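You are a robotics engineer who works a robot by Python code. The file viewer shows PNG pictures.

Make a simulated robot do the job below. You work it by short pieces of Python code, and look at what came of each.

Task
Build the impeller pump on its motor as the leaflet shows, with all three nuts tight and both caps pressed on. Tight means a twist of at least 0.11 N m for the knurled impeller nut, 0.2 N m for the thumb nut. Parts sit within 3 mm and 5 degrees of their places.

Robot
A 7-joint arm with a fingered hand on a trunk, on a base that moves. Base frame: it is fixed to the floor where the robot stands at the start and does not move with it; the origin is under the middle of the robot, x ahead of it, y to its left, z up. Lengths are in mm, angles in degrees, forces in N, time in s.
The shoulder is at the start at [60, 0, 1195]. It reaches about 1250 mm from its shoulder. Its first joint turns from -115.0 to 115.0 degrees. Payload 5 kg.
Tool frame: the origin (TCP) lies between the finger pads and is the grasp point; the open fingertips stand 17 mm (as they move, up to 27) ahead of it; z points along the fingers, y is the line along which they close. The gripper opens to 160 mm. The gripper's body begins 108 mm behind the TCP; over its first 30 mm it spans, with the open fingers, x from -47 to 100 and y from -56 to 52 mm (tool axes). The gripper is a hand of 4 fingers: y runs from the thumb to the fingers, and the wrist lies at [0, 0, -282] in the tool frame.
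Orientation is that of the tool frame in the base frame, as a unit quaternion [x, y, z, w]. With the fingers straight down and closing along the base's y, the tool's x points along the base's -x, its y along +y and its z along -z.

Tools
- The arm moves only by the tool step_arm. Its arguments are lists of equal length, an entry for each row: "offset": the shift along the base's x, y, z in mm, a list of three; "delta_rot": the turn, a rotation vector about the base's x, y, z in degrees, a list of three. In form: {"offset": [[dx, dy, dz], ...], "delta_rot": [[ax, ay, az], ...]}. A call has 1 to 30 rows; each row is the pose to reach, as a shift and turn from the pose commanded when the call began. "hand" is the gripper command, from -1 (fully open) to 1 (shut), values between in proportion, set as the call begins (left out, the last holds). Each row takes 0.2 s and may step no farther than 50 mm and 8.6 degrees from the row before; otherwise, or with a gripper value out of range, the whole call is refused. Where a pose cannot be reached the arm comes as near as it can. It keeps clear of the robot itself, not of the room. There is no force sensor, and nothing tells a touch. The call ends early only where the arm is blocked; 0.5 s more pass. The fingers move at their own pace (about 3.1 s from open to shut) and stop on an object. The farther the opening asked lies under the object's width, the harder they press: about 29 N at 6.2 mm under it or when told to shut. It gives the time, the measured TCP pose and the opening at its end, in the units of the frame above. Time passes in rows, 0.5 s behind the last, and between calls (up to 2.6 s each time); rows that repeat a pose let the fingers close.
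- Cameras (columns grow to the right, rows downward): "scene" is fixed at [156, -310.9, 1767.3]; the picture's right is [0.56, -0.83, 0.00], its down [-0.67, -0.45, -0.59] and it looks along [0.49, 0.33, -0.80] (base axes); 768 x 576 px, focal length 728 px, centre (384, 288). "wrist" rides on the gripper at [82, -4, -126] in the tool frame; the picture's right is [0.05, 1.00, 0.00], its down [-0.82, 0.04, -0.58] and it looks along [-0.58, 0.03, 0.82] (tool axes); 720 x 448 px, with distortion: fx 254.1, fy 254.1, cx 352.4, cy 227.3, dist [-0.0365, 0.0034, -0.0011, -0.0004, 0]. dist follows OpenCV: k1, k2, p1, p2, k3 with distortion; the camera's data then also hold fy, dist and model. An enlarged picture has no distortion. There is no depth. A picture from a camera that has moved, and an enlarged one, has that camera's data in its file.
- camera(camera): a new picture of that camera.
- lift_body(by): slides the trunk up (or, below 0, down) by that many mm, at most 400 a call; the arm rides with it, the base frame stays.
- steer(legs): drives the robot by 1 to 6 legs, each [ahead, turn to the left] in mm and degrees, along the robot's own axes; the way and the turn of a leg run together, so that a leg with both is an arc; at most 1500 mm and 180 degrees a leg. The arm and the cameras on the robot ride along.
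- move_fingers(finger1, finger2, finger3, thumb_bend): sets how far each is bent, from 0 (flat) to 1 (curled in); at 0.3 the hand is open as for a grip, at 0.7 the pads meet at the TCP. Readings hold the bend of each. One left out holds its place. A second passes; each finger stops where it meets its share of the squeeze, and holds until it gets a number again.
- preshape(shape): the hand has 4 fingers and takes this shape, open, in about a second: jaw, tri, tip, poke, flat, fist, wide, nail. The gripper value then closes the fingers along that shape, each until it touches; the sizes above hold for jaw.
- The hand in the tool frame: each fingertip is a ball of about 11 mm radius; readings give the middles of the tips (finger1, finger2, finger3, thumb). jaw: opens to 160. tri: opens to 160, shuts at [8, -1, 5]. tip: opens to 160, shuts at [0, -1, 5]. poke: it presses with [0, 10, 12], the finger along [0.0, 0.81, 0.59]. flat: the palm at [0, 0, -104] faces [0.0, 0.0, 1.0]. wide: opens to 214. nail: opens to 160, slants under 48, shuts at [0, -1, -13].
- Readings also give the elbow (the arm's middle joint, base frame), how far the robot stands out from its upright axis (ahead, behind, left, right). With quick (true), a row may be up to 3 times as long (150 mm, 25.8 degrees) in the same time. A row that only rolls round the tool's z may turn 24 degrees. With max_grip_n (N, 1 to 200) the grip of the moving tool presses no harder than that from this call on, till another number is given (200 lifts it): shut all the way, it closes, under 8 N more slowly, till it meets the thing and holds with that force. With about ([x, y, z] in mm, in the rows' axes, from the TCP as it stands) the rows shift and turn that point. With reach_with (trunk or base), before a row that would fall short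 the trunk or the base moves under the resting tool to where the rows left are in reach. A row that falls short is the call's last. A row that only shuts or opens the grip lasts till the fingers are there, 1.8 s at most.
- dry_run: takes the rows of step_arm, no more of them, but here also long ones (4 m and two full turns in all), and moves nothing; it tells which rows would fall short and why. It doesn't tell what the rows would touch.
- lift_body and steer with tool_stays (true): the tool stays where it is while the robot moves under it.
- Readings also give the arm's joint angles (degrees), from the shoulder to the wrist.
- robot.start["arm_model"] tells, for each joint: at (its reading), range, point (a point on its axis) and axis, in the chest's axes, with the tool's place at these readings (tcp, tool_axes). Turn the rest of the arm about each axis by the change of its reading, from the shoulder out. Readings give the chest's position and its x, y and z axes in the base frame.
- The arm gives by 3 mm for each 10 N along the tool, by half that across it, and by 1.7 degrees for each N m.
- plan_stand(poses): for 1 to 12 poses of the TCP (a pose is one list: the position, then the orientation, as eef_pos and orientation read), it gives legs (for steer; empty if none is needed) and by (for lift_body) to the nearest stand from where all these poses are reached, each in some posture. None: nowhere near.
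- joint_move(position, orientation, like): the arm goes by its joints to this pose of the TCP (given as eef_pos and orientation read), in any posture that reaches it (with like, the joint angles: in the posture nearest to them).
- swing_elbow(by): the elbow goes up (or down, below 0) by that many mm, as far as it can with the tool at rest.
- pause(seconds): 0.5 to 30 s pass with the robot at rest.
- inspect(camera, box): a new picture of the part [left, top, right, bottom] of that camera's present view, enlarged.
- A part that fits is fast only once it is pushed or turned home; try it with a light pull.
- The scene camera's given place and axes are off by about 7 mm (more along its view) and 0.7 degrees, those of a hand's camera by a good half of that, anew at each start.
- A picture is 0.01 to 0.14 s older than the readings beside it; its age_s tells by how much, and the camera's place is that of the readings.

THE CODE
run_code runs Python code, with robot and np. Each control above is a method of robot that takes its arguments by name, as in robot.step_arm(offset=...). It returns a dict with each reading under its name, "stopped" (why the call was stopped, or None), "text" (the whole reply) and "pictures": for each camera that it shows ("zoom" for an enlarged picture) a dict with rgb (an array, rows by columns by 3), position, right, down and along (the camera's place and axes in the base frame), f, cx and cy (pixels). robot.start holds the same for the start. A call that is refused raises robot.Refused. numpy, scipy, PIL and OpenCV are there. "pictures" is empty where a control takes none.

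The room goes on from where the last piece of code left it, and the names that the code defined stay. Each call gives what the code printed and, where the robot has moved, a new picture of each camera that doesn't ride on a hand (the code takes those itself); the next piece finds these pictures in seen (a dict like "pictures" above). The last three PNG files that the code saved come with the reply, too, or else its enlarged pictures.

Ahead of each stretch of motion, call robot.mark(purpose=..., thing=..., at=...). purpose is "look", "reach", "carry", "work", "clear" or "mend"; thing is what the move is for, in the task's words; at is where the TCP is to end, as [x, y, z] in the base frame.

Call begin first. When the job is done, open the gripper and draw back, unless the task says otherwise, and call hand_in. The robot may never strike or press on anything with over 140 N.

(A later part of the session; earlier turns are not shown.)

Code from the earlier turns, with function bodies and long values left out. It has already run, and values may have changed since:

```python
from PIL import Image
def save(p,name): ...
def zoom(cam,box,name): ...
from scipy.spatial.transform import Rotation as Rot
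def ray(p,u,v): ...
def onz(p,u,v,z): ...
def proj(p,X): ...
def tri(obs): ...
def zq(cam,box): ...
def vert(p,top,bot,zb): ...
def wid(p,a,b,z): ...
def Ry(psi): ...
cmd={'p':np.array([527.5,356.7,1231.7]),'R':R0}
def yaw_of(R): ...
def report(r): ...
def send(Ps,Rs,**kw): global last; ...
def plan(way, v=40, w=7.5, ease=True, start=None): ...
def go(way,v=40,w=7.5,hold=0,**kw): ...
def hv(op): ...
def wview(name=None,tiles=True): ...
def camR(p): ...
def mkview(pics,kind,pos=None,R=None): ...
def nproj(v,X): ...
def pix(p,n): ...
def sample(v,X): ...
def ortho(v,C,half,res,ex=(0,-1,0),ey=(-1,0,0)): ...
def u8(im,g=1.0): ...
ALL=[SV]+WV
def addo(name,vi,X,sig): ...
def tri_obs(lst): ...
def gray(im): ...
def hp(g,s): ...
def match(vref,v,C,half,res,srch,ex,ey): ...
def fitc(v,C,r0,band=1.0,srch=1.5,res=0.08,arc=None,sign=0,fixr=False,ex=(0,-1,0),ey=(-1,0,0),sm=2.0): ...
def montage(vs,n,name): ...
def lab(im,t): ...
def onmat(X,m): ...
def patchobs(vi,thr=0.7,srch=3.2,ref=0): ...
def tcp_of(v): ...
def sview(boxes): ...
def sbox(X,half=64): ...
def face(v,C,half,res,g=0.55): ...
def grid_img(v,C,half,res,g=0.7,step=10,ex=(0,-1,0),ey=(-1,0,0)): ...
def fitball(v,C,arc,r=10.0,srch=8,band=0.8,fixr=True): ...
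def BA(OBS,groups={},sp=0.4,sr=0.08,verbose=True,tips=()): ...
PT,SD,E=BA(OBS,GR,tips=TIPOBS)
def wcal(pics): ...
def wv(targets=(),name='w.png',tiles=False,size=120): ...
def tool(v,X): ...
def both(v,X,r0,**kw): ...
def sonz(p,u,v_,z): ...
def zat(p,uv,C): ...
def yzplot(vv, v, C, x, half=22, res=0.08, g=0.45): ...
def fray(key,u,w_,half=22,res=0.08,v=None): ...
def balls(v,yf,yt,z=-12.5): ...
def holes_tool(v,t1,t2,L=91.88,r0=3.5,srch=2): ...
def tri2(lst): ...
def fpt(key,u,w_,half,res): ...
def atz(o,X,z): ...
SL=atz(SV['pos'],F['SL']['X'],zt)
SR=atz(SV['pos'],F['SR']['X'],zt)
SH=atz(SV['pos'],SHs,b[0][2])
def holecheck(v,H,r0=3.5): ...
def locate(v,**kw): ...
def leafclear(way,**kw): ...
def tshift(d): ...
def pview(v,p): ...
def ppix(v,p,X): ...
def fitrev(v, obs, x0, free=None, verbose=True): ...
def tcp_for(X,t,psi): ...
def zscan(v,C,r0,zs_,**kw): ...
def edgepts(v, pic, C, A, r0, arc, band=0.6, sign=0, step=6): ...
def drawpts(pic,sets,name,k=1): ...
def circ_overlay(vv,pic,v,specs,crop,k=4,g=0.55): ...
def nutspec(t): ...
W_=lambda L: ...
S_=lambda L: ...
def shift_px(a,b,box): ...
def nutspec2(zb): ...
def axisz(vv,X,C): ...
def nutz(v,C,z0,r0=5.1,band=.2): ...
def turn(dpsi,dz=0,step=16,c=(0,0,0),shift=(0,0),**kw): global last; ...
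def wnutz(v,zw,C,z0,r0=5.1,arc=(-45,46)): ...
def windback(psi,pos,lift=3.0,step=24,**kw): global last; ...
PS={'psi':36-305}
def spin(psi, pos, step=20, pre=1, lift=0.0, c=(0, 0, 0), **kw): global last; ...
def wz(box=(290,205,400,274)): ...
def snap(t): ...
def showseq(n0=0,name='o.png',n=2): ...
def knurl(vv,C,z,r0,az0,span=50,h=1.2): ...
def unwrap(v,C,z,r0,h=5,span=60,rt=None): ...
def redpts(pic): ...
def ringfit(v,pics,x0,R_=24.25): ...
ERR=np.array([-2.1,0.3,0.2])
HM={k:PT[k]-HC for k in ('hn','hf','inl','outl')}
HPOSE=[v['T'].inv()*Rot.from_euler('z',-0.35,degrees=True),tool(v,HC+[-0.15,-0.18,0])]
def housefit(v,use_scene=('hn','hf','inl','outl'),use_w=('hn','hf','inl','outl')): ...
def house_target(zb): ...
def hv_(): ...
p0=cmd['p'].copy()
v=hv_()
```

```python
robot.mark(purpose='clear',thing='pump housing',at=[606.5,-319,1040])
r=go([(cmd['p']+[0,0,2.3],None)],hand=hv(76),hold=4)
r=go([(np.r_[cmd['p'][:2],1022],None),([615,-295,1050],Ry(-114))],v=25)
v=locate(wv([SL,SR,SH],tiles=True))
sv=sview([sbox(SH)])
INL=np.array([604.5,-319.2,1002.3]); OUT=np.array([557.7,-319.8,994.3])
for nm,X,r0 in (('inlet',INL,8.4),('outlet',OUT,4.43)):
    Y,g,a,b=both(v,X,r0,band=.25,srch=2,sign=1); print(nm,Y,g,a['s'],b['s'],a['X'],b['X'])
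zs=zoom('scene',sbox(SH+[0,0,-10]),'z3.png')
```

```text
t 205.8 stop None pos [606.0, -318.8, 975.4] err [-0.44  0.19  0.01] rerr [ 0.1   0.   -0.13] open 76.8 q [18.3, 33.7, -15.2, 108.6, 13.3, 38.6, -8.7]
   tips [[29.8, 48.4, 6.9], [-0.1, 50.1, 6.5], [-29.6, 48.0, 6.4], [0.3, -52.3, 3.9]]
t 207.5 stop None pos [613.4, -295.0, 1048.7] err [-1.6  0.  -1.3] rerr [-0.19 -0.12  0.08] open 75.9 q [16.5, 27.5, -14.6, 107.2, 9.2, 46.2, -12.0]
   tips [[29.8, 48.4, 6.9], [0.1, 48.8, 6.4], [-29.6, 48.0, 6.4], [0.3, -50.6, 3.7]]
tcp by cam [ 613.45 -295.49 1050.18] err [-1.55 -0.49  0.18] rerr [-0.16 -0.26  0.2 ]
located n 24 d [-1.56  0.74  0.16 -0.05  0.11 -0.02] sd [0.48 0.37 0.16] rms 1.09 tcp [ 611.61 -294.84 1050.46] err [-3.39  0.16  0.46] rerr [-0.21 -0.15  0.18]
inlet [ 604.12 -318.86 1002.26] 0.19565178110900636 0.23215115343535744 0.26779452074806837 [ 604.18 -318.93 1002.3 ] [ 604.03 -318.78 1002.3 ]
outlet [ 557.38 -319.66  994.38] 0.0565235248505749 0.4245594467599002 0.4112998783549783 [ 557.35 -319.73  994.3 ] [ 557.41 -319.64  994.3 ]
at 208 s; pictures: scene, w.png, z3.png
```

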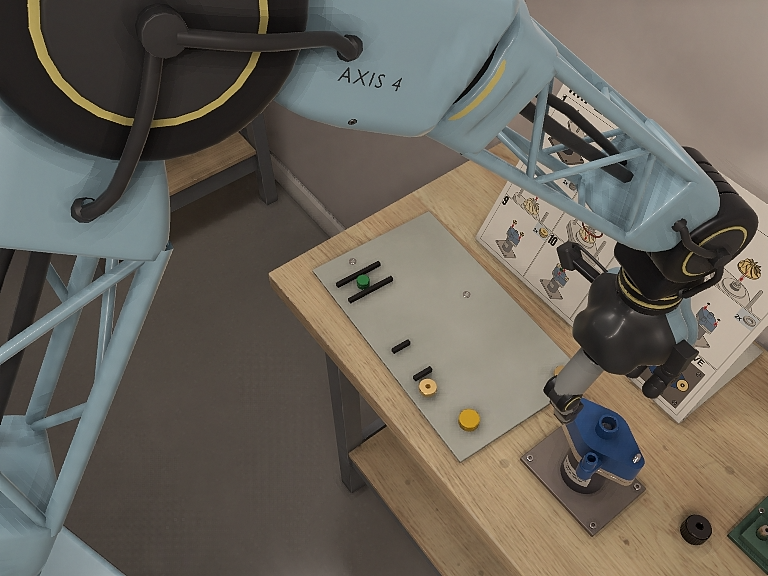

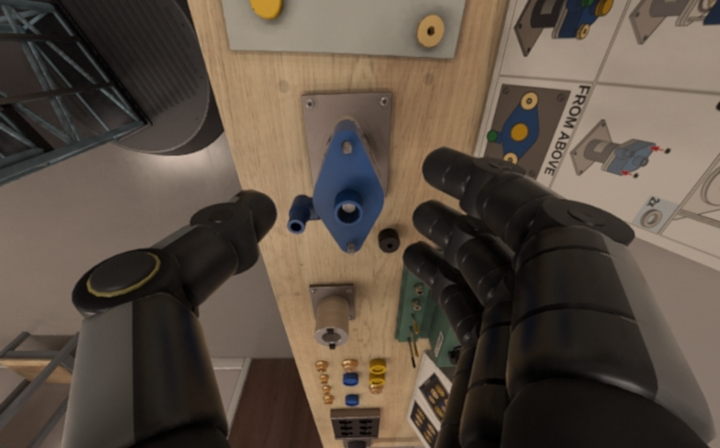

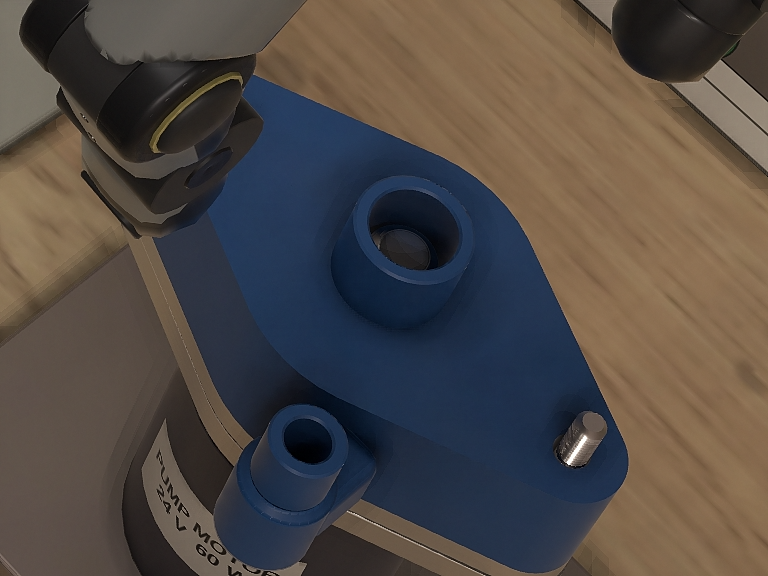

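```python
svA=sview([[256+96*i,200+69*j,256+96*i+128,200+69*j+96] for i in range(4) for j in range(4)])
im=grid_img(svA,np.array([700,95,865.]),(75,65),0.14,0.6)
Image.fromarray(im).save('o.png')
def tri_circ(X,r0,views,**kw):
    f=[fitc(ALL[i],np.array(X,float),r0,**kw) for i in views]; Y,e=tri2([(ALL[i]['pos'],x['X']) for i,x in zip(views,f)]); print(Y,e,[round(x['r'],2) for x in f],[round(x['s'],2) for x in f]); return Y,f
GC,f1=tri_circ([694,86,868],9.3,(0,2,3),band=.6,srch=4)
YC,f2=tri_circ([585,-162,869],13.5,(0,3,4),band=.6,srch=4)
T1,f3=tri_circ([596,-91,871],12,(0,1,3),band=.5,srch=4)
T2,f4=tri_circ(PT['t2'],12,(0,3,4),band=.5,srch=3)
montage([x['vis'] for f in (f1,f2,f3,f4) for x in f],6,'z1.png')
```

```text
[692.59  88.31 872.5 ] [1.14, 0.65, 1.65] [np.float64(9.12), np.float64(9.7), np.float64(9.38)] [np.float64(0.23), np.float64(0.12), np.float64(0.12)]
[ 586.54 -159.04  868.69] [0.06, 0.11, 0.07] [np.float64(14.13), np.float64(13.97), np.float64(14.02)] [np.float64(0.33), np.float64(0.17), np.float64(0.22)]
[596.49 -86.93 870.95] [0.03, 0.06, 0.08] [np.float64(11.99), np.float64(11.9), np.float64(11.86)] [np.float64(0.47), np.float64(0.13), np.float64(0.14)]
[ 719.87 -234.88  870.65] [0.25, 0.18, 0.11] [np.float64(12.04), np.float64(12.71), np.float64(12.5)] [np.float64(0.26), np.float64(0.13), np.float64(0.13)]
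at 208 s; pictures: o.png, z1.png
```

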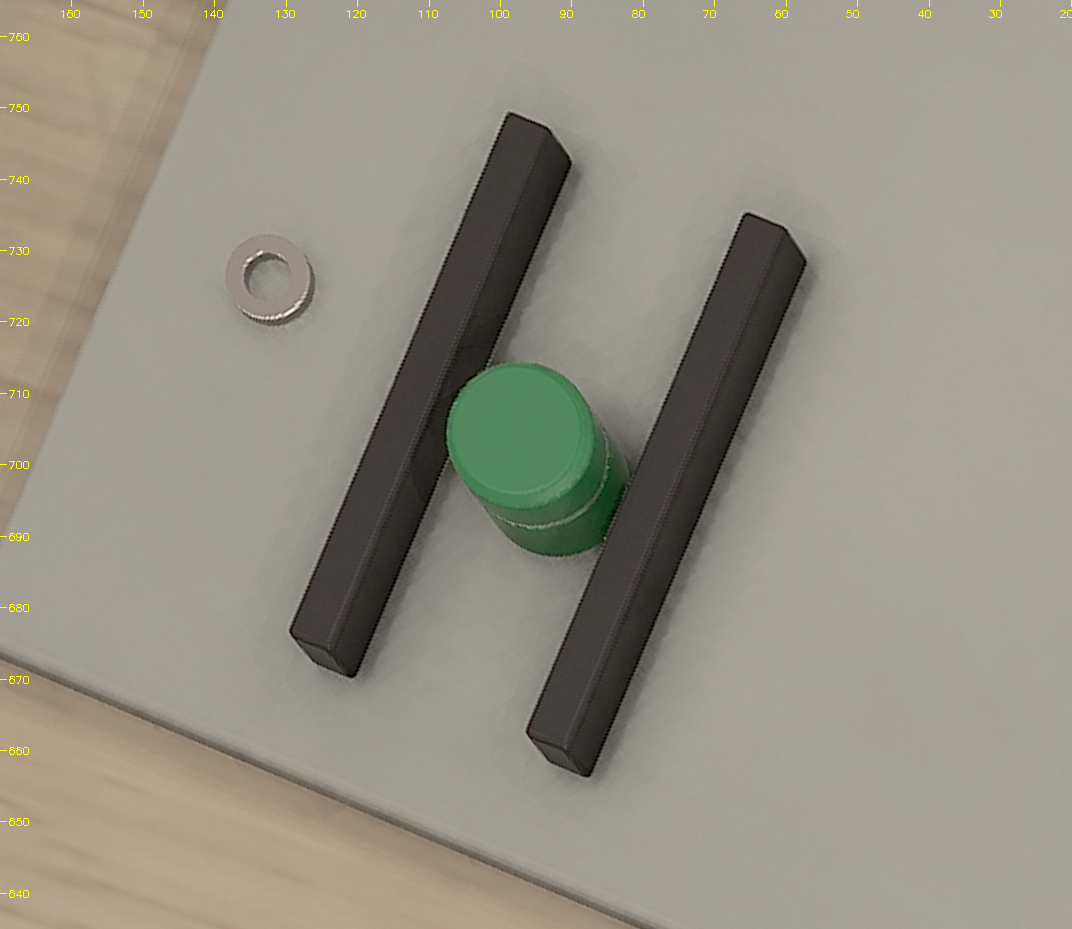

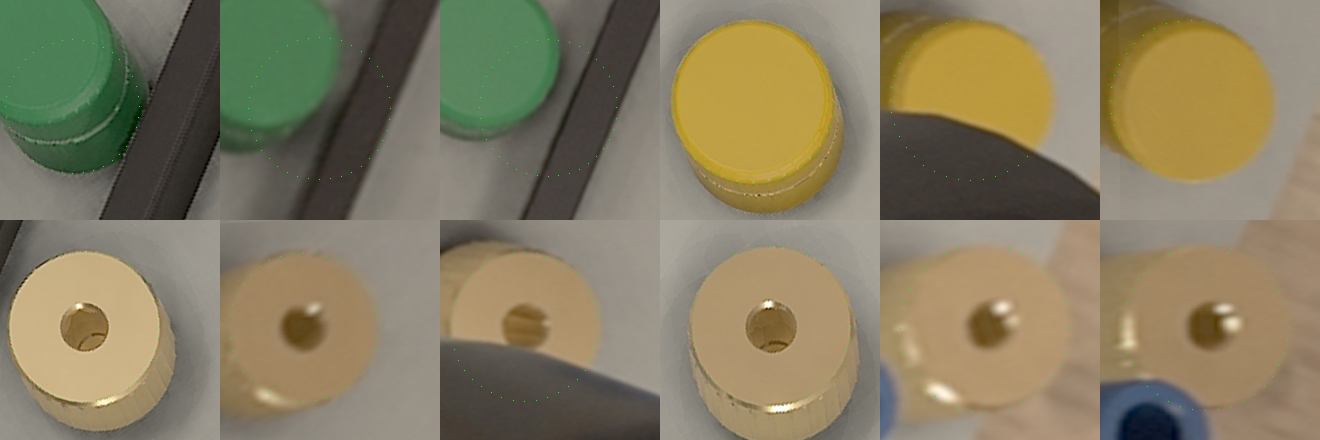

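```python
GC,f1=tri_circ([701,95,870],9.8,(0,2,3),band=.5,srch=3)
W1=PT['w1'].copy(); W2=PT['w2'].copy()
robot.mark(purpose='reach',thing='washer',at=[float(W1[0]),float(W1[1]),856])
last=robot.preshape(shape='nail'); report(last)
way=[([660,-120,1030],Ry(-107)),([722,105,935],Ry(-99)),(np.r_[W1[:2]+[1.6,0.2],895],Ry(-97))]
print(leafclear(way))
Ps,Rs=plan(way,36,8); P2,R2=plan([(np.r_[W1[:2]+[1.6,0.2],863],None)],9,8,ease=False,start=(Ps[-1],Rs[-1]))
r=send(Ps+P2,Rs+R2,hand=hv(13))
v=locate(wv([W1],tiles=True))
f=fitc(v,W1,3.35,band=.2,srch=2.5); print(f['X']-W1,f['r'],tool(v,f['X']))
zs=zoom('scene',sbox(W1),'z1.png')
zw=zoom('wrist',[280,180,410,262],'z2.png')
```

```text
[701.42  95.28 869.31] [0.08, 0.1, 0.11] [np.float64(10.27), np.float64(10.15), np.float64(10.22)] [np.float64(0.38), np.float64(0.22), np.float64(0.27)]
t 208.4 stop None pos [613.6, -295.1, 1048.5] err [-1.4 -0.1 -1.5] rerr [-0.19 -0.12  0.08] open 160.2 q [16.5, 27.5, -14.6, 107.1, 9.2, 46.2, -12.0]
   tips [[30.9, 118.8, -10.0], [-0.3, 89.6, 7.6], [-29.9, 118.8, -10.8], [-0.7, -89.2, 4.6]]
59.9
t 212.8 stop None pos [731.3, 136.3, 862.1] err [-0.39  0.57 -0.9 ] rerr [ 0.08 -0.09 -0.06] open 12.6 q [-15.8, 47.1, -5.8, 99.6, 7.6, 33.6, 12.5]
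   tips [[29.7, 122.9, -13.2], [0.1, 16.9, -12.0], [-29.9, 124.7, -15.2], [0.4, -19.0, -14.9]]
tcp by cam [731.32 134.94 862.35] err [-0.37 -0.8  -0.65] rerr [-0.04 -0.11 -0.06]
located n 7 d [-1.15  0.49  0.05 -0.09 -0.03 -0.02] sd [0.28 0.13 0.27] rms 0.91 tcp [730.21 135.23 862.53] err [-1.49 -0.51 -0.47] rerr [-0.14 -0.14 -0.08]
[0.19 0.73 0.  ] 3.323527022038401 [ 1.04 -0.06  3.6 ]
at 213 s; pictures: scene, w.png, z1.png, z2.png
```

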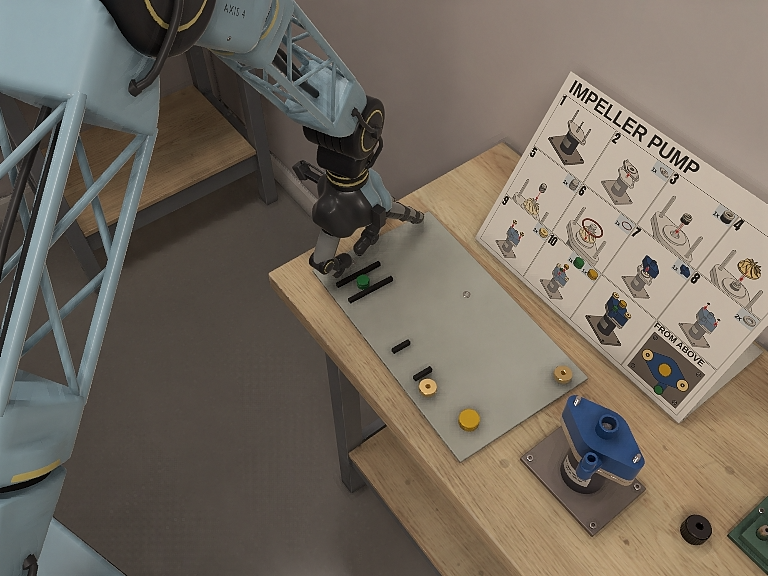

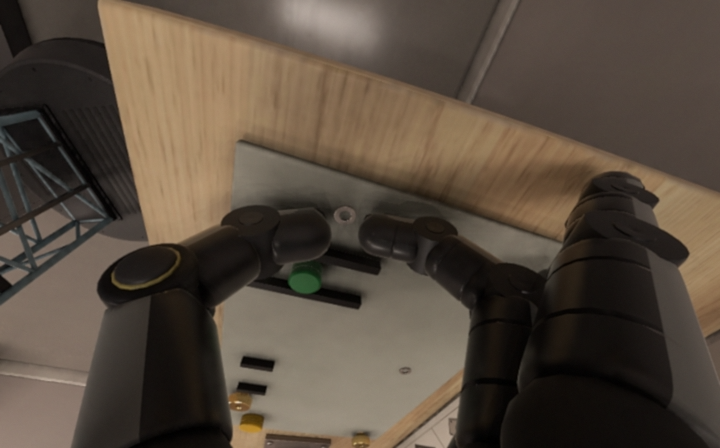

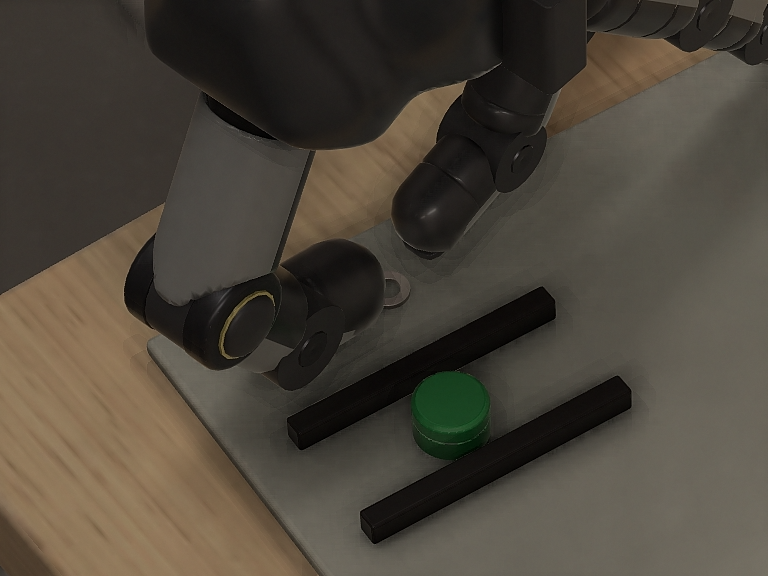

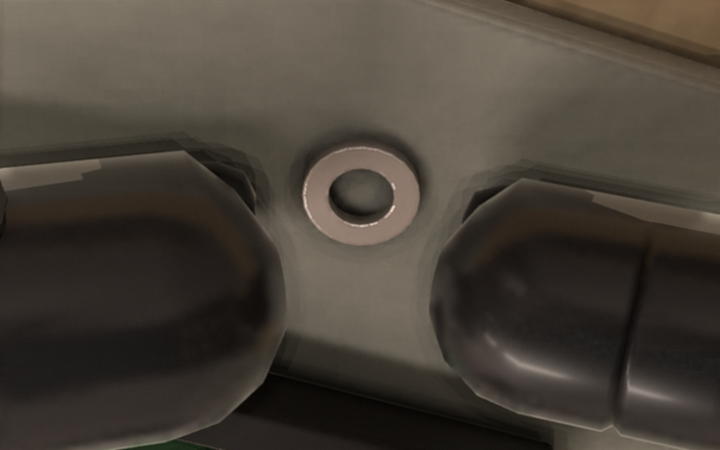

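```python
import inspect as _i
print(cmd['p'],last.keys())
print({k:last[k] for k in last if k not in('text','pictures')})
r=robot.camera(camera='wrist')
from PIL import Image
Image.fromarray(r['pictures']['wrist']['rgb']).save('w.png')
```

```text
[731.69 135.73 863.  ] dict_keys(['stopped', 'text', 't', 'eef_pos', 'orientation', 'opening', 'shape', 'bend', 'fingertips', 'joint angles', 'elbow', "joints allow a turn about the tool's z of", 'trunk travel left (down, up)', 'robot x, y, heading', 'stands out', 'chest position', 'chest axes', 'pictures'])
{'stopped': None, 't': 212.8, 'eef_pos': [731.3, 136.3, 862.1], 'orientation': [0.749, 0.662, 0.001, 0.0], 'opening': 12.6, 'shape': 'nail', 'bend': [0.02, 0.72, 0.01, 0.57], 'fingertips': [[29.7, 122.9, -13.2], [0.1, 16.9, -12.0], [-29.9, 124.7, -15.2], [0.4, -19.0, -14.9]], 'joint angles': [-15.8, 47.1, -5.8, 99.6, 7.6, 33.6, 12.5], 'elbow': [443.2, 104.4, 1505.8], "joints allow a turn about the tool's z of": [200.0, -240.0], 'trunk travel left (down, up)': [-550.0, 440.0], 'robot x, y, heading': [0.8, -2.1, 0.0], 'stands out': [873.0, 310.0, 350.0, 350.0], 'chest position': [0.4, -0.3, 1194.3], 'chest axes': [[1.0, 0.0, -0.0002], [0.0, 1.0, -0.0002], [0.0002, 0.0002, 1.0]]}
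at 213 s; pictures: w.png
```

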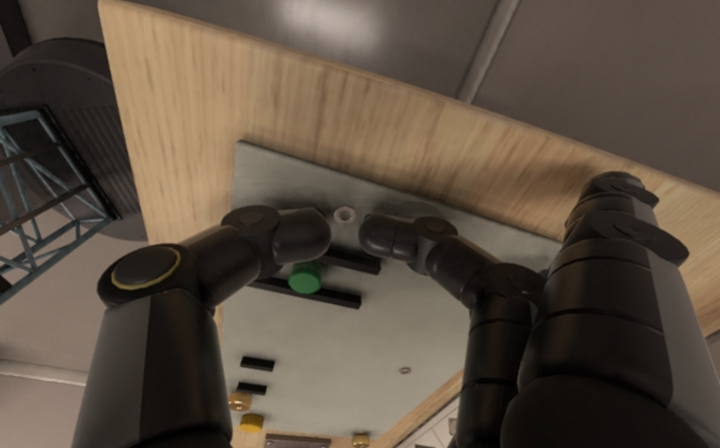

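```python
robot.mark(purpose='reach',thing='washer',at=[731,135.6,855])
p=cmd['p']+tshift([0.7,0,8.2])
print(p)
r=go([(p,None)],v=4)
print(r['eef_pos'],r['opening'],r['fingertips'])
z2=zoom('wrist',[280,180,410,262],'z.png')
print(shift_px(zw,z2,[280,180,410,262]) if False else '')
v=wv([])
print(locate(v))
```

```text
[731.78 136.43 854.8 ]
t 214.2 stop None pos [730.6, 137.8, 854.7] err [-1.18  1.37 -0.1 ] rerr [ 0.08 -0.09 -0.06] open 12.6 q [-15.8, 47.7, -5.8, 99.6, 7.7, 33.0, 12.6]
   tips [[29.7, 122.9, -13.2], [0.1, 16.9, -12.0], [-29.9, 124.7, -15.2], [0.4, -19.0, -14.9]]
[730.6, 137.8, 854.7] 12.6 [[29.7, 122.9, -13.2], [0.1, 16.9, -12.0], [-29.9, 124.7, -15.2], [0.4, -19.0, -14.9]]

tcp by cam [730.55 136.14 855.77] err [-1.23 -0.29  0.97] rerr [ 0.01 -0.25 -0.04]
located n 4 d [-0.33  0.18 -0.4   0.13  0.04  0.18] sd [0.32 0.14 0.16] rms 0.59 tcp [730.4  136.58 855.19] err [-1.38  0.15  0.39] rerr [ 0.13 -0.21  0.14]
{'pics': [{'position': array([736.1, 218. , 981.8]), 'right': array([ 1.  , -0.07,  0.  ]), 'down': array([-0.06, -0.81,  0.58]), 'along': array([-0.04, -0.58, -0.82]), 'f': 254.1, 'cx': 352.4, 'cy': 227.3, 'fy': 254.1, 'dist': array([-0.04,  0.  , -0.  , -0.  ,  0.  ]), 'model': 'radial', 'age_s': 0.037, 'rgb': array([[[ 21,  17,  15],
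        [ 19,  14,  14],
        [ 20,  15,  16],
        ...,
        [ 83,  72,  64],
        [ 82,  70,  63],
        [ 81,  70,  62]],

       [[ 20,  17,  15],
        [ 19,  15,  14],
        [ 19,  15,  14],
        ...,
        [ 82,  70,  63],
        [ 81,  70,  64],
        [ 81,  70,  64]],

       [[ 19,  16,  14],
        [ 20,  17,  15],
        [ 19,  16,  14],
        ...,
        [ 82,  70,  63],
        [ 81,  69,  63],
        [ 82,  70,  65]],

       ...,

       [[143, 124, 113],
        [142, 123, 111],
        [142, 124, 112],
        ...,
        [ 57,  52,  48],
        [ 58,  53,  49],
        [ 61,  56,  51]],

       [[144, 124, 114],
        [144, 125, 113],
        [142, 123, 111],
        ...,
        [ 54,  49,  45],
        [ 55,  50,  46],
        [ 59,  54,  49]],

       [[144, 124, 114],
        [144, 125, 114],
        [143, 124, 112],
        ...,
        [ 53,  48,  45],
        [ 54,  49,  46],
        [ 58,  53,  49]]], shape=(448, 720, 3), dtype=uint8)}], 'kind': 'wrist', 'pos': array([738.25, 212.4 , 971.83]), 'R': Rotation.from_matrix(array([[ 1.  , -0.06, -0.03],
                            [-0.07, -0.82, -0.57],
                            [ 0.01,  0.57, -0.82]])), 'pos0': array([736.1, 218. , 981.8]), 'R0': Rotation.from_matrix(array([[ 1.  , -0.06, -0.04],
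                            [-0.07, -0.81, -0.58],
                            [ 0.  ,  0.58, -0.82]])), 'P': array([730.4 , 136.58, 855.19]), 'T': Rotation.from_matrix(array([[ 0.12,  0.99,  0.  ],
                            [ 0.99, -0.12,  0.  ],
                            [ 0.  ,  0.  , -1.  ]])), 'cmd': (array([731.78, 136.43, 854.8 ]), Rotation.from_matrix(array([[ 0.12,  0.99,  0.  ],
                            [ 0.99, -0.12,  0.  ],
                            [ 0.  ,  0.  , -1.  ]]))), 'read': {'stopped': None, 'text': "t: 214.2\neef_pos: [730.6, 137.8, 854.7]\norientation: [0.749, 0.662, 0.001, 0.0]\nopening: 12.6\nshape: nail\nbend: [0.02, 0.72, 0.01, 0.57]\nfingertips: [[29.7, 122.9, -13.2], [0.1, 16.9, -12.0], [-29.9, 124.7, -15.2], [0.4, -19.0, -14.9]]\njoint angles: [-15.8, 47.7, -5.8, 99.6, 7.7, 33.0, 12.6]\nelbow: [444.0, 104.7, 1503.8]\njoints allow a turn about the tool's z of: [200.0, -240.0]\ntrunk travel left (down, up): [-550.0, 440.0]\nrobot x, y, heading: [0.8, -2.1, 0.0]\nstands out: [873.0, 310.0, 350.0, 350.0]\nchest position: [0.4, -0.3, 1194.3]\nchest axes: [[1.0, 0.0, -0.0002], [0.0, 1.0, -0.0001], [0.0002, 0.0001, 1.0]]", 't': 214.2, 'eef_pos': [730.6, 137.8, 854.7], 'orientation': [0.749, 0.662, 0.001, 0.0], 'opening': 12.6, 'shape': 'nail', 'bend': [0.02, 0.72, 0.01, 0.57], 'fingertips': [[29.7, 122.9, -13.2], [0.1, 16.9, -12.0], [-29.9, 124.7, -15.2], [0.4, -19.0, -14.9]], 'joint angles': [-15.8, 47.7, -5.8, 99.6, 7.7, 33.0, 12.6], 'elbow': [444.0, 104.7, 1503.8], "joints allow a turn about the tool's z of": [200.0, -240.0], 'trunk travel left (down, up)': [-550.0, 440.0], 'robot x, y, heading': [0.8, -2.1, 0.0], 'stands out': [873.0, 310.0, 350.0, 350.0], 'chest position': [0.4, -0.3, 1194.3], 'chest axes': [[1.0, 0.0, -0.0002], [0.0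, 1.0, -0.0001], [0.0002, 0.0001, 1.0]]}, 'd': array([-0.33,  0.18, -0.4 ,  0.13,  0.04,  0.18]), 'obs': [('T0_10', 5, array([-0.64, -0.17]), 0.0009), ('T0_11', 5, array([-0.67, -0.47]), 0.0009), ('T3_-1', 5, array([-0.22,  0.87]), 0.0009), ('T4_11', 5, array([ 0.5 , -0.16]), 0.0009)]}
at 214 s; pictures: scene, z.png, w.png
```

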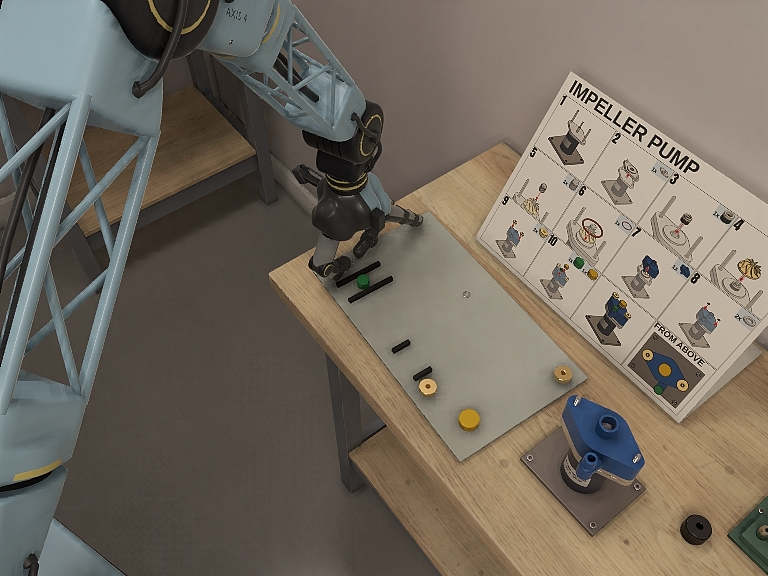

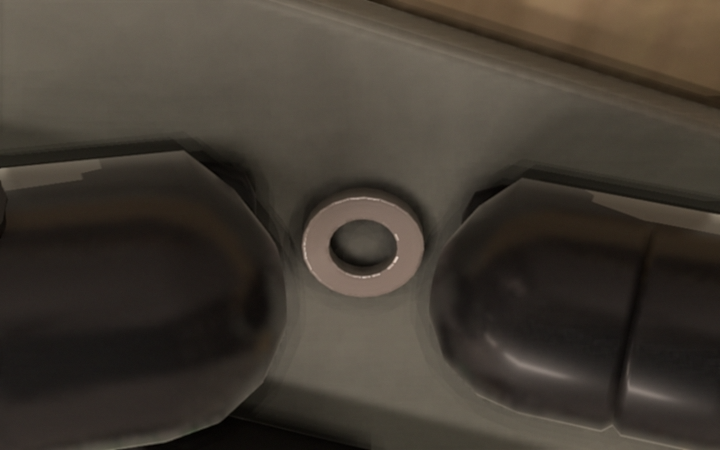

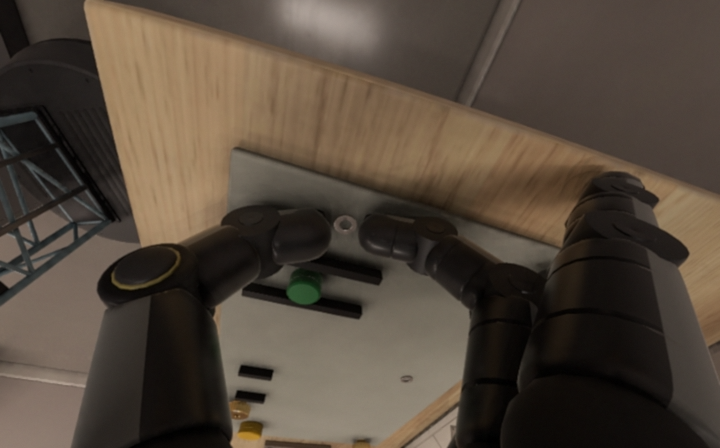

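```python
import io,contextlib
def quiet(f,*a,**k):
    with contextlib.redirect_stdout(io.StringIO()): return f(*a,**k)
X=np.array([730.1,135.5,858.9])
try:
    out=both(v,X,6.1)
    print(out[0],out[1], tool(v,out[0]))
except Exception as e: print('both',e)
o=fitc(v,X,6.1,band=0.6,srch=1.5)
print(o if not isinstance(o,tuple) else [np.round(a,2) if np.size(a)<5 else '..' for a in o])
print(tool(v,X))
```

```text
[730.18 135.14 856.93] 0.339569713432768 [-1.45 -0.05 -1.74]
{'X': array([730.46, 136.34, 858.9 ]), 'r': np.float64(6.155656401570505), 's': np.float64(0.2258348850434565), 'vis': array([[[117, 112, 104],
        [117, 112, 104],
        [117, 112, 104],
        ...,
        [ 71,  67,  62],
        [ 71,  67,  62],
        [ 70,  66,  61]],

       [[117, 112, 104],
        [117, 112, 104],
        [117, 112, 104],
        ...,
        [ 71,  67,  62],
        [ 71,  67,  62],
        [ 70,  66,  61]],

       [[117, 112, 104],
        [117, 112, 104],
        [117, 112, 104],
        ...,
        [ 71,  67,  62],
        [ 71,  67,  62],
        [ 71,  66,  62]],

       ...,

       [[ 65,  60,  54],
        [ 64,  59,  53],
        [ 64,  59,  53],
        ...,
        [ 92,  86,  77],
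        [ 93,  87,  78],
        [ 94,  88,  79]],

       [[ 64,  59,  53],
        [ 64,  59,  53],
        [ 64,  59,  53],
        ...,
        [ 90,  84,  75],
        [ 91,  85,  76],
        [ 92,  86,  77]],

       [[ 63,  58,  52],
        [ 63,  58,  52],
        [ 63,  58,  52],
        ...,
        [ 88,  82,  73],
        [ 89,  83,  74],
        [ 90,  84,  75]]], shape=(220, 220, 3), dtype=uint8)}
[-1.1  -0.16 -3.71]
at 214 s; pictures: 1565_zoom.png
```

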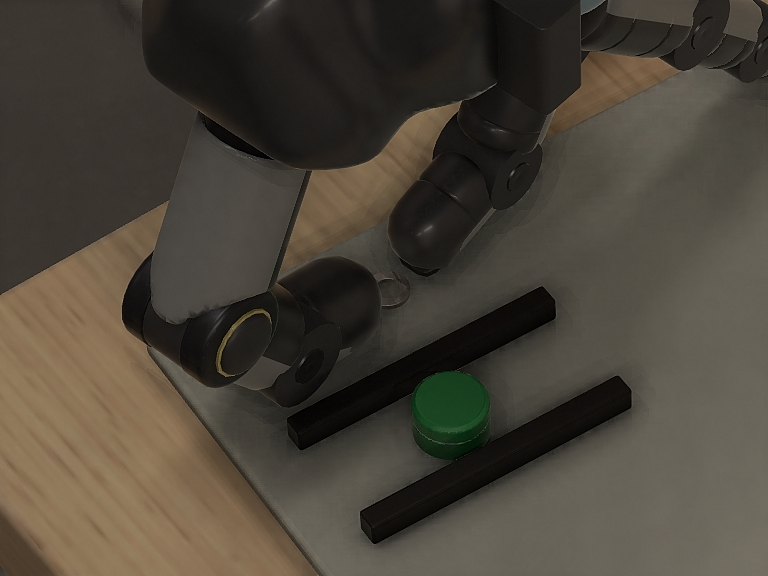

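```python
r=go([(cmd['p'],None)],hold=3,hand=1,max_grip_n=5)
z3=zoom('wrist',[280,180,410,262],'z.png')
print(r['opening'],r['bend'])
```

```text
t 215.6 stop None pos [731.6, 137.6, 856.3] err [-0.18  1.17  1.5 ] rerr [-0.12 -0.56 -0.06] open 2.9 q [-15.9, 47.6, -5.9, 99.7, 7.6, 32.5, 12.6]
   tips [[29.8, 110.1, -2.9], [0.3, 10.9, -10.4], [-29.8, 115.9, -8.4], [0.1, -14.9, -14.1]]
2.9 [0.13, 0.74, 0.09, 0.6]
at 216 s; pictures: scene, z.png
```

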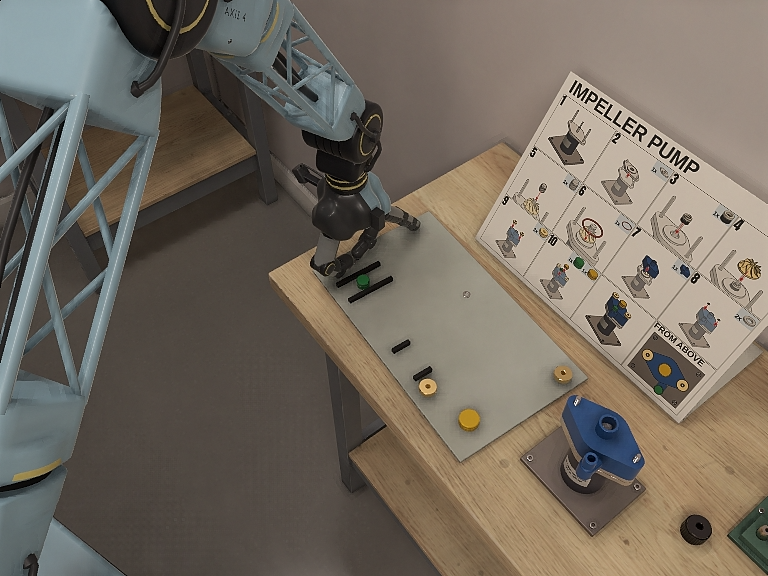

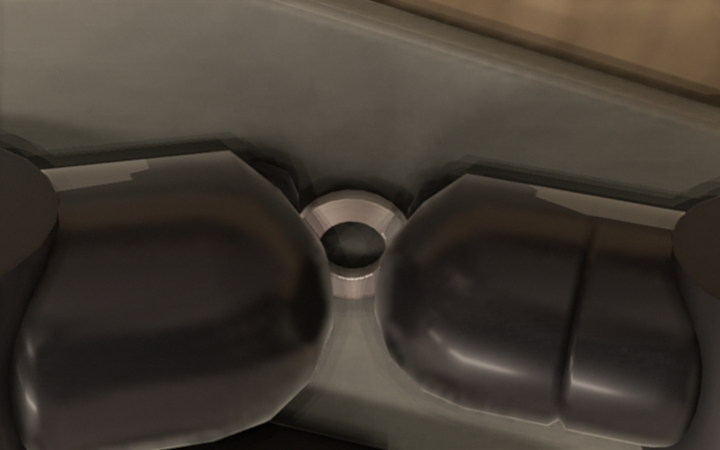

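```python
robot.mark(purpose='carry',thing='washer',at=[620,-276,1000])
p0=cmd['p'].copy()
Ps=[p0+np.array([0,0,d]) for d in (4,10,18,26,34)]
r=send(Ps,[cmd['R']]*5)
z4=zoom('wrist',[280,180,410,262],'z.png')
print(r['opening'],r['bend'])
v=wv([]); _=locate(v)
```

```text
t 217.1 stop None pos [731.1, 136.5, 886.4] err [-0.68  0.07 -2.4 ] rerr [-0.1  -0.24 -0.22] open 2.7 q [-16.0, 44.9, -6.1, 99.9, 7.3, 35.5, 12.8]
   tips [[29.6, 105.7, -0.2], [0.3, 10.9, -10.4], [-29.9, 108.1, -2.0], [0.1, -14.9, -14.1]]
2.7 [0.16, 0.74, 0.16, 0.6]
tcp by cam [731.04 135.25 887.6 ] err [-0.74 -1.17 -1.2 ] rerr [-0.08 -0.16 -0.13]
located n 4 d [-0.15  0.83  0.36  0.03  0.05  0.12] sd [0.4  0.34 0.31] rms 1.89 tcp [730.96 136.14 887.93] err [-0.82 -0.28 -0.87] rerr [-0.05 -0.11 -0.01]
at 217 s; pictures: scene, z.png, w.png
```

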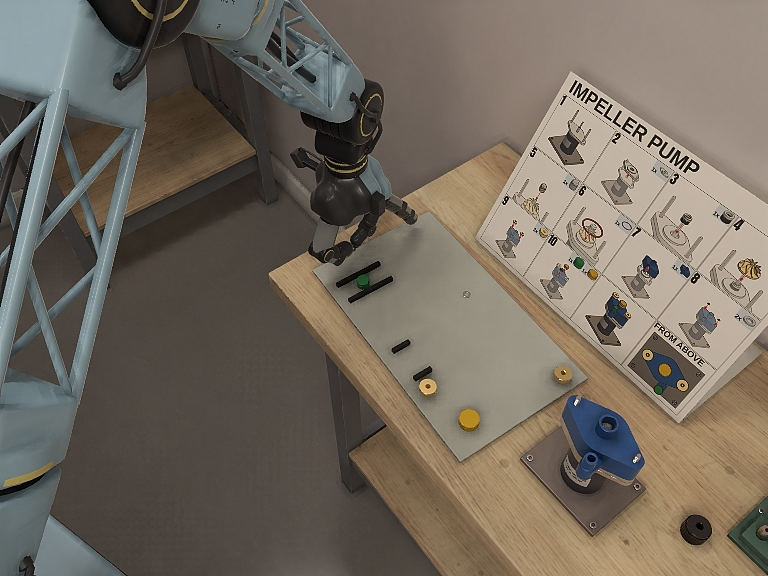

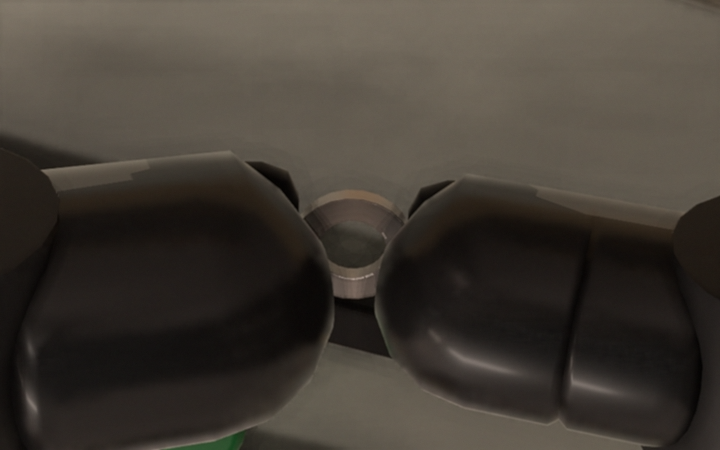

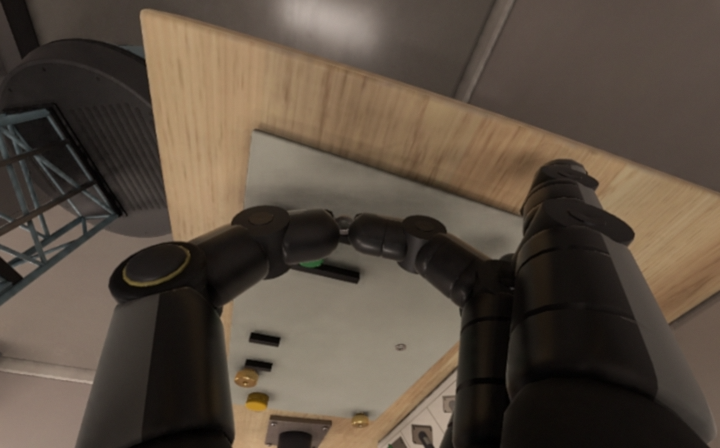

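```python
def gam(a,g=0.55): return (255*(a/255.)**g).astype(np.uint8)
print(type(z4), z4.keys() if isinstance(z4,dict) else '')
def getrgb(z): return z['rgb'] if isinstance(z,dict) else z
import cv2
ims=[]
for z in (z2,z3,z4):
    a=getrgb(z)[160:330,260:450]
    ims.append(cv2.resize(gam(a),None,fx=3,fy=3,interpolation=cv2.INTER_CUBIC))
Image.fromarray(np.hstack(ims)).save('c.png')
Xw=v['P']+v['T'].apply([-0.3,-0.8,-2.5])
print(sbox(Xw))
zs=zoom('scene',sbox(Xw,40),'s.png')
Image.fromarray(gam(zs['rgb'])).save('s.png')
```

```text
<class 'dict'> dict_keys(['position', 'right', 'down', 'along', 'f', 'cx', 'cy', 'age_s', 'rgb'])
[287, 200, 415, 296]
at 217 s; pictures: c.png, s.png
```

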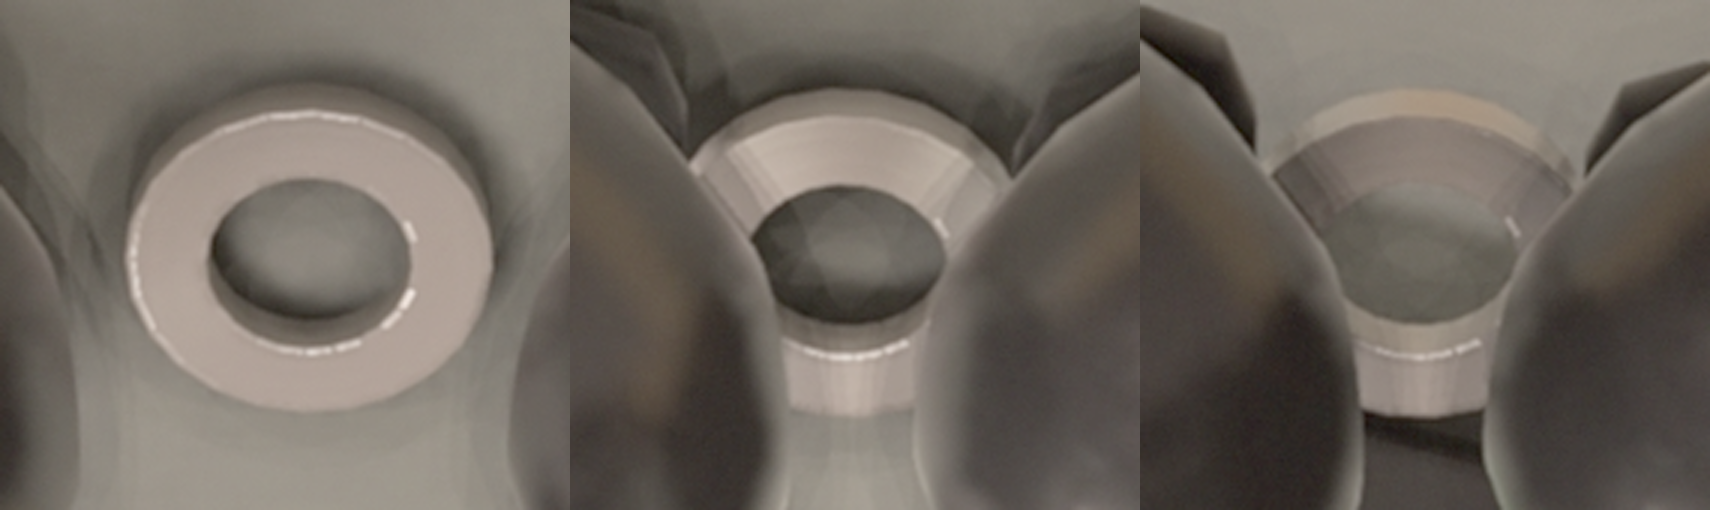

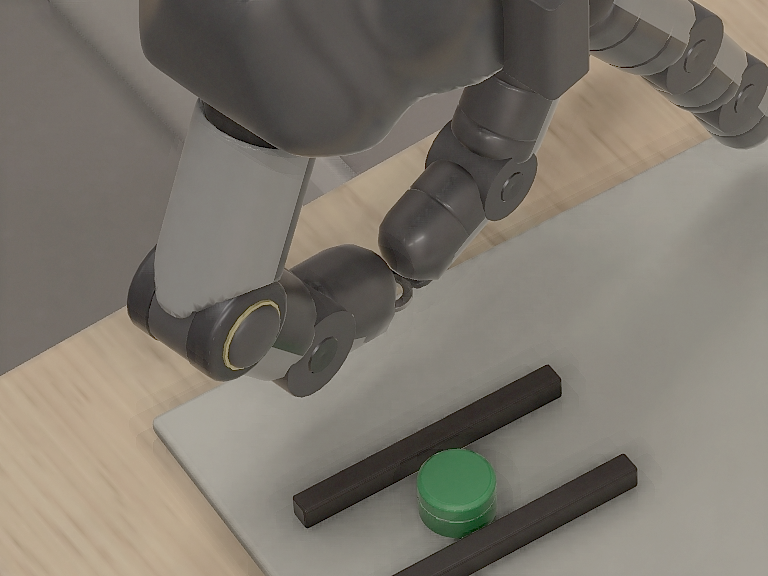

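```python
print(SL,SR,ERR)
print(tcp_for(np.array([0,0,0.]),np.array([0,0,0.]),0), tcp_for(np.array([0,0,0.]),np.array([1,0,0.]),0))
tw=np.array([-1.3,-1.2,0.])
psi=-155
tgt=SL-Ry(psi).apply(tw)-ERR+np.array([0,0,5.0])
print(tgt)
way=[(np.array([715,90,960.]),Ry(-104)),(np.array([660,-130,1035.]),Ry(-135)),(tgt+np.array([3,25,28]),Ry(-153)),(tgt+np.array([0,0,12]),Ry(psi)),(tgt,Ry(psi))]
print(leafclear(way))
Ps,Rs=plan(way,v=32,w=7)
print(len(Ps)); print(np.round(Ps,0))
```

```text
[ 619.9  -275.79  995.74] [ 589.48 -362.64  995.74] [-2.1  0.3  0.2]
[0. 0. 0.] [1. 0. 0.]
[ 623.69 -276.63 1000.54]
62.6
18
[[ 730.  131.  898.]
 [ 725.  118.  916.]
 [ 719.  102.  941.]
 [ 713.   83.  962.]
 [ 706.   55.  972.]
 [ 699.   27.  982.]
 [ 692.   -1.  991.]
 [ 685.  -29. 1001.]
 [ 678.  -58. 1010.]
 [ 671.  -86. 1020.]
 [ 664. -114. 1029.]
 [ 657. -142. 1034.]
 [ 649. -172. 1033.]
 [ 641. -201. 1031.]
 [ 633. -230. 1030.]
 [ 626. -259. 1024.]
 [ 624. -277. 1011.]
 [ 624. -277. 1001.]]
at 217 s; pictures: none, as the robot has not moved
```

```python
tgt=SL-Ry(psi).apply(tw)-ERR+np.array([0,0,6.0])
robot.mark(purpose='carry',thing='washer',at=[float(x) for x in tgt])
way=[(np.array([715,90,960.]),Ry(-104)),(np.array([660,-130,1035.]),Ry(-135)),(tgt+np.array([3,25,26]),Ry(-153)),(tgt+np.array([0,0,10]),Ry(psi)),(tgt,Ry(psi))]
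r=go(way,v=32,w=7)
PS['psi']=psi
z5=zoom('wrist',[280,180,410,262],'z.png')
v=wv([]); _=locate(v)
zs=zoom('scene',sbox(SL,40),'s.png')
Image.fromarray(gam(zs['rgb'],0.7)).save('s.png')
```

```text
t 221.1 stop None pos [622.3, -276.5, 1000.8] err [-1.39  0.13 -0.74] rerr [-0.09 -0.14  0.18] open 2.5 q [7.4, 32.7, -23.9, 108.4, 18.8, 42.5, 22.9]
   tips [[29.6, 105.7, -0.2], [0.3, 10.9, -10.4], [-29.9, 108.1, -2.0], [0.1, -14.9, -14.1]]
tcp by cam [ 623.75 -277.62 1000.83] err [ 0.06 -0.99 -0.72] rerr [-0.25 -0.19  0.23]
located n 15 d [-1.39  1.35  0.23  0.06  0.11 -0.01] sd [0.49 0.41 0.25] rms 1.01 tcp [ 622.12 -276.13 1001.15] err [-1.57  0.49 -0.39] rerr [-0.19 -0.08  0.22]
at 221 s; pictures: scene, z.png, w.png, s.png
```

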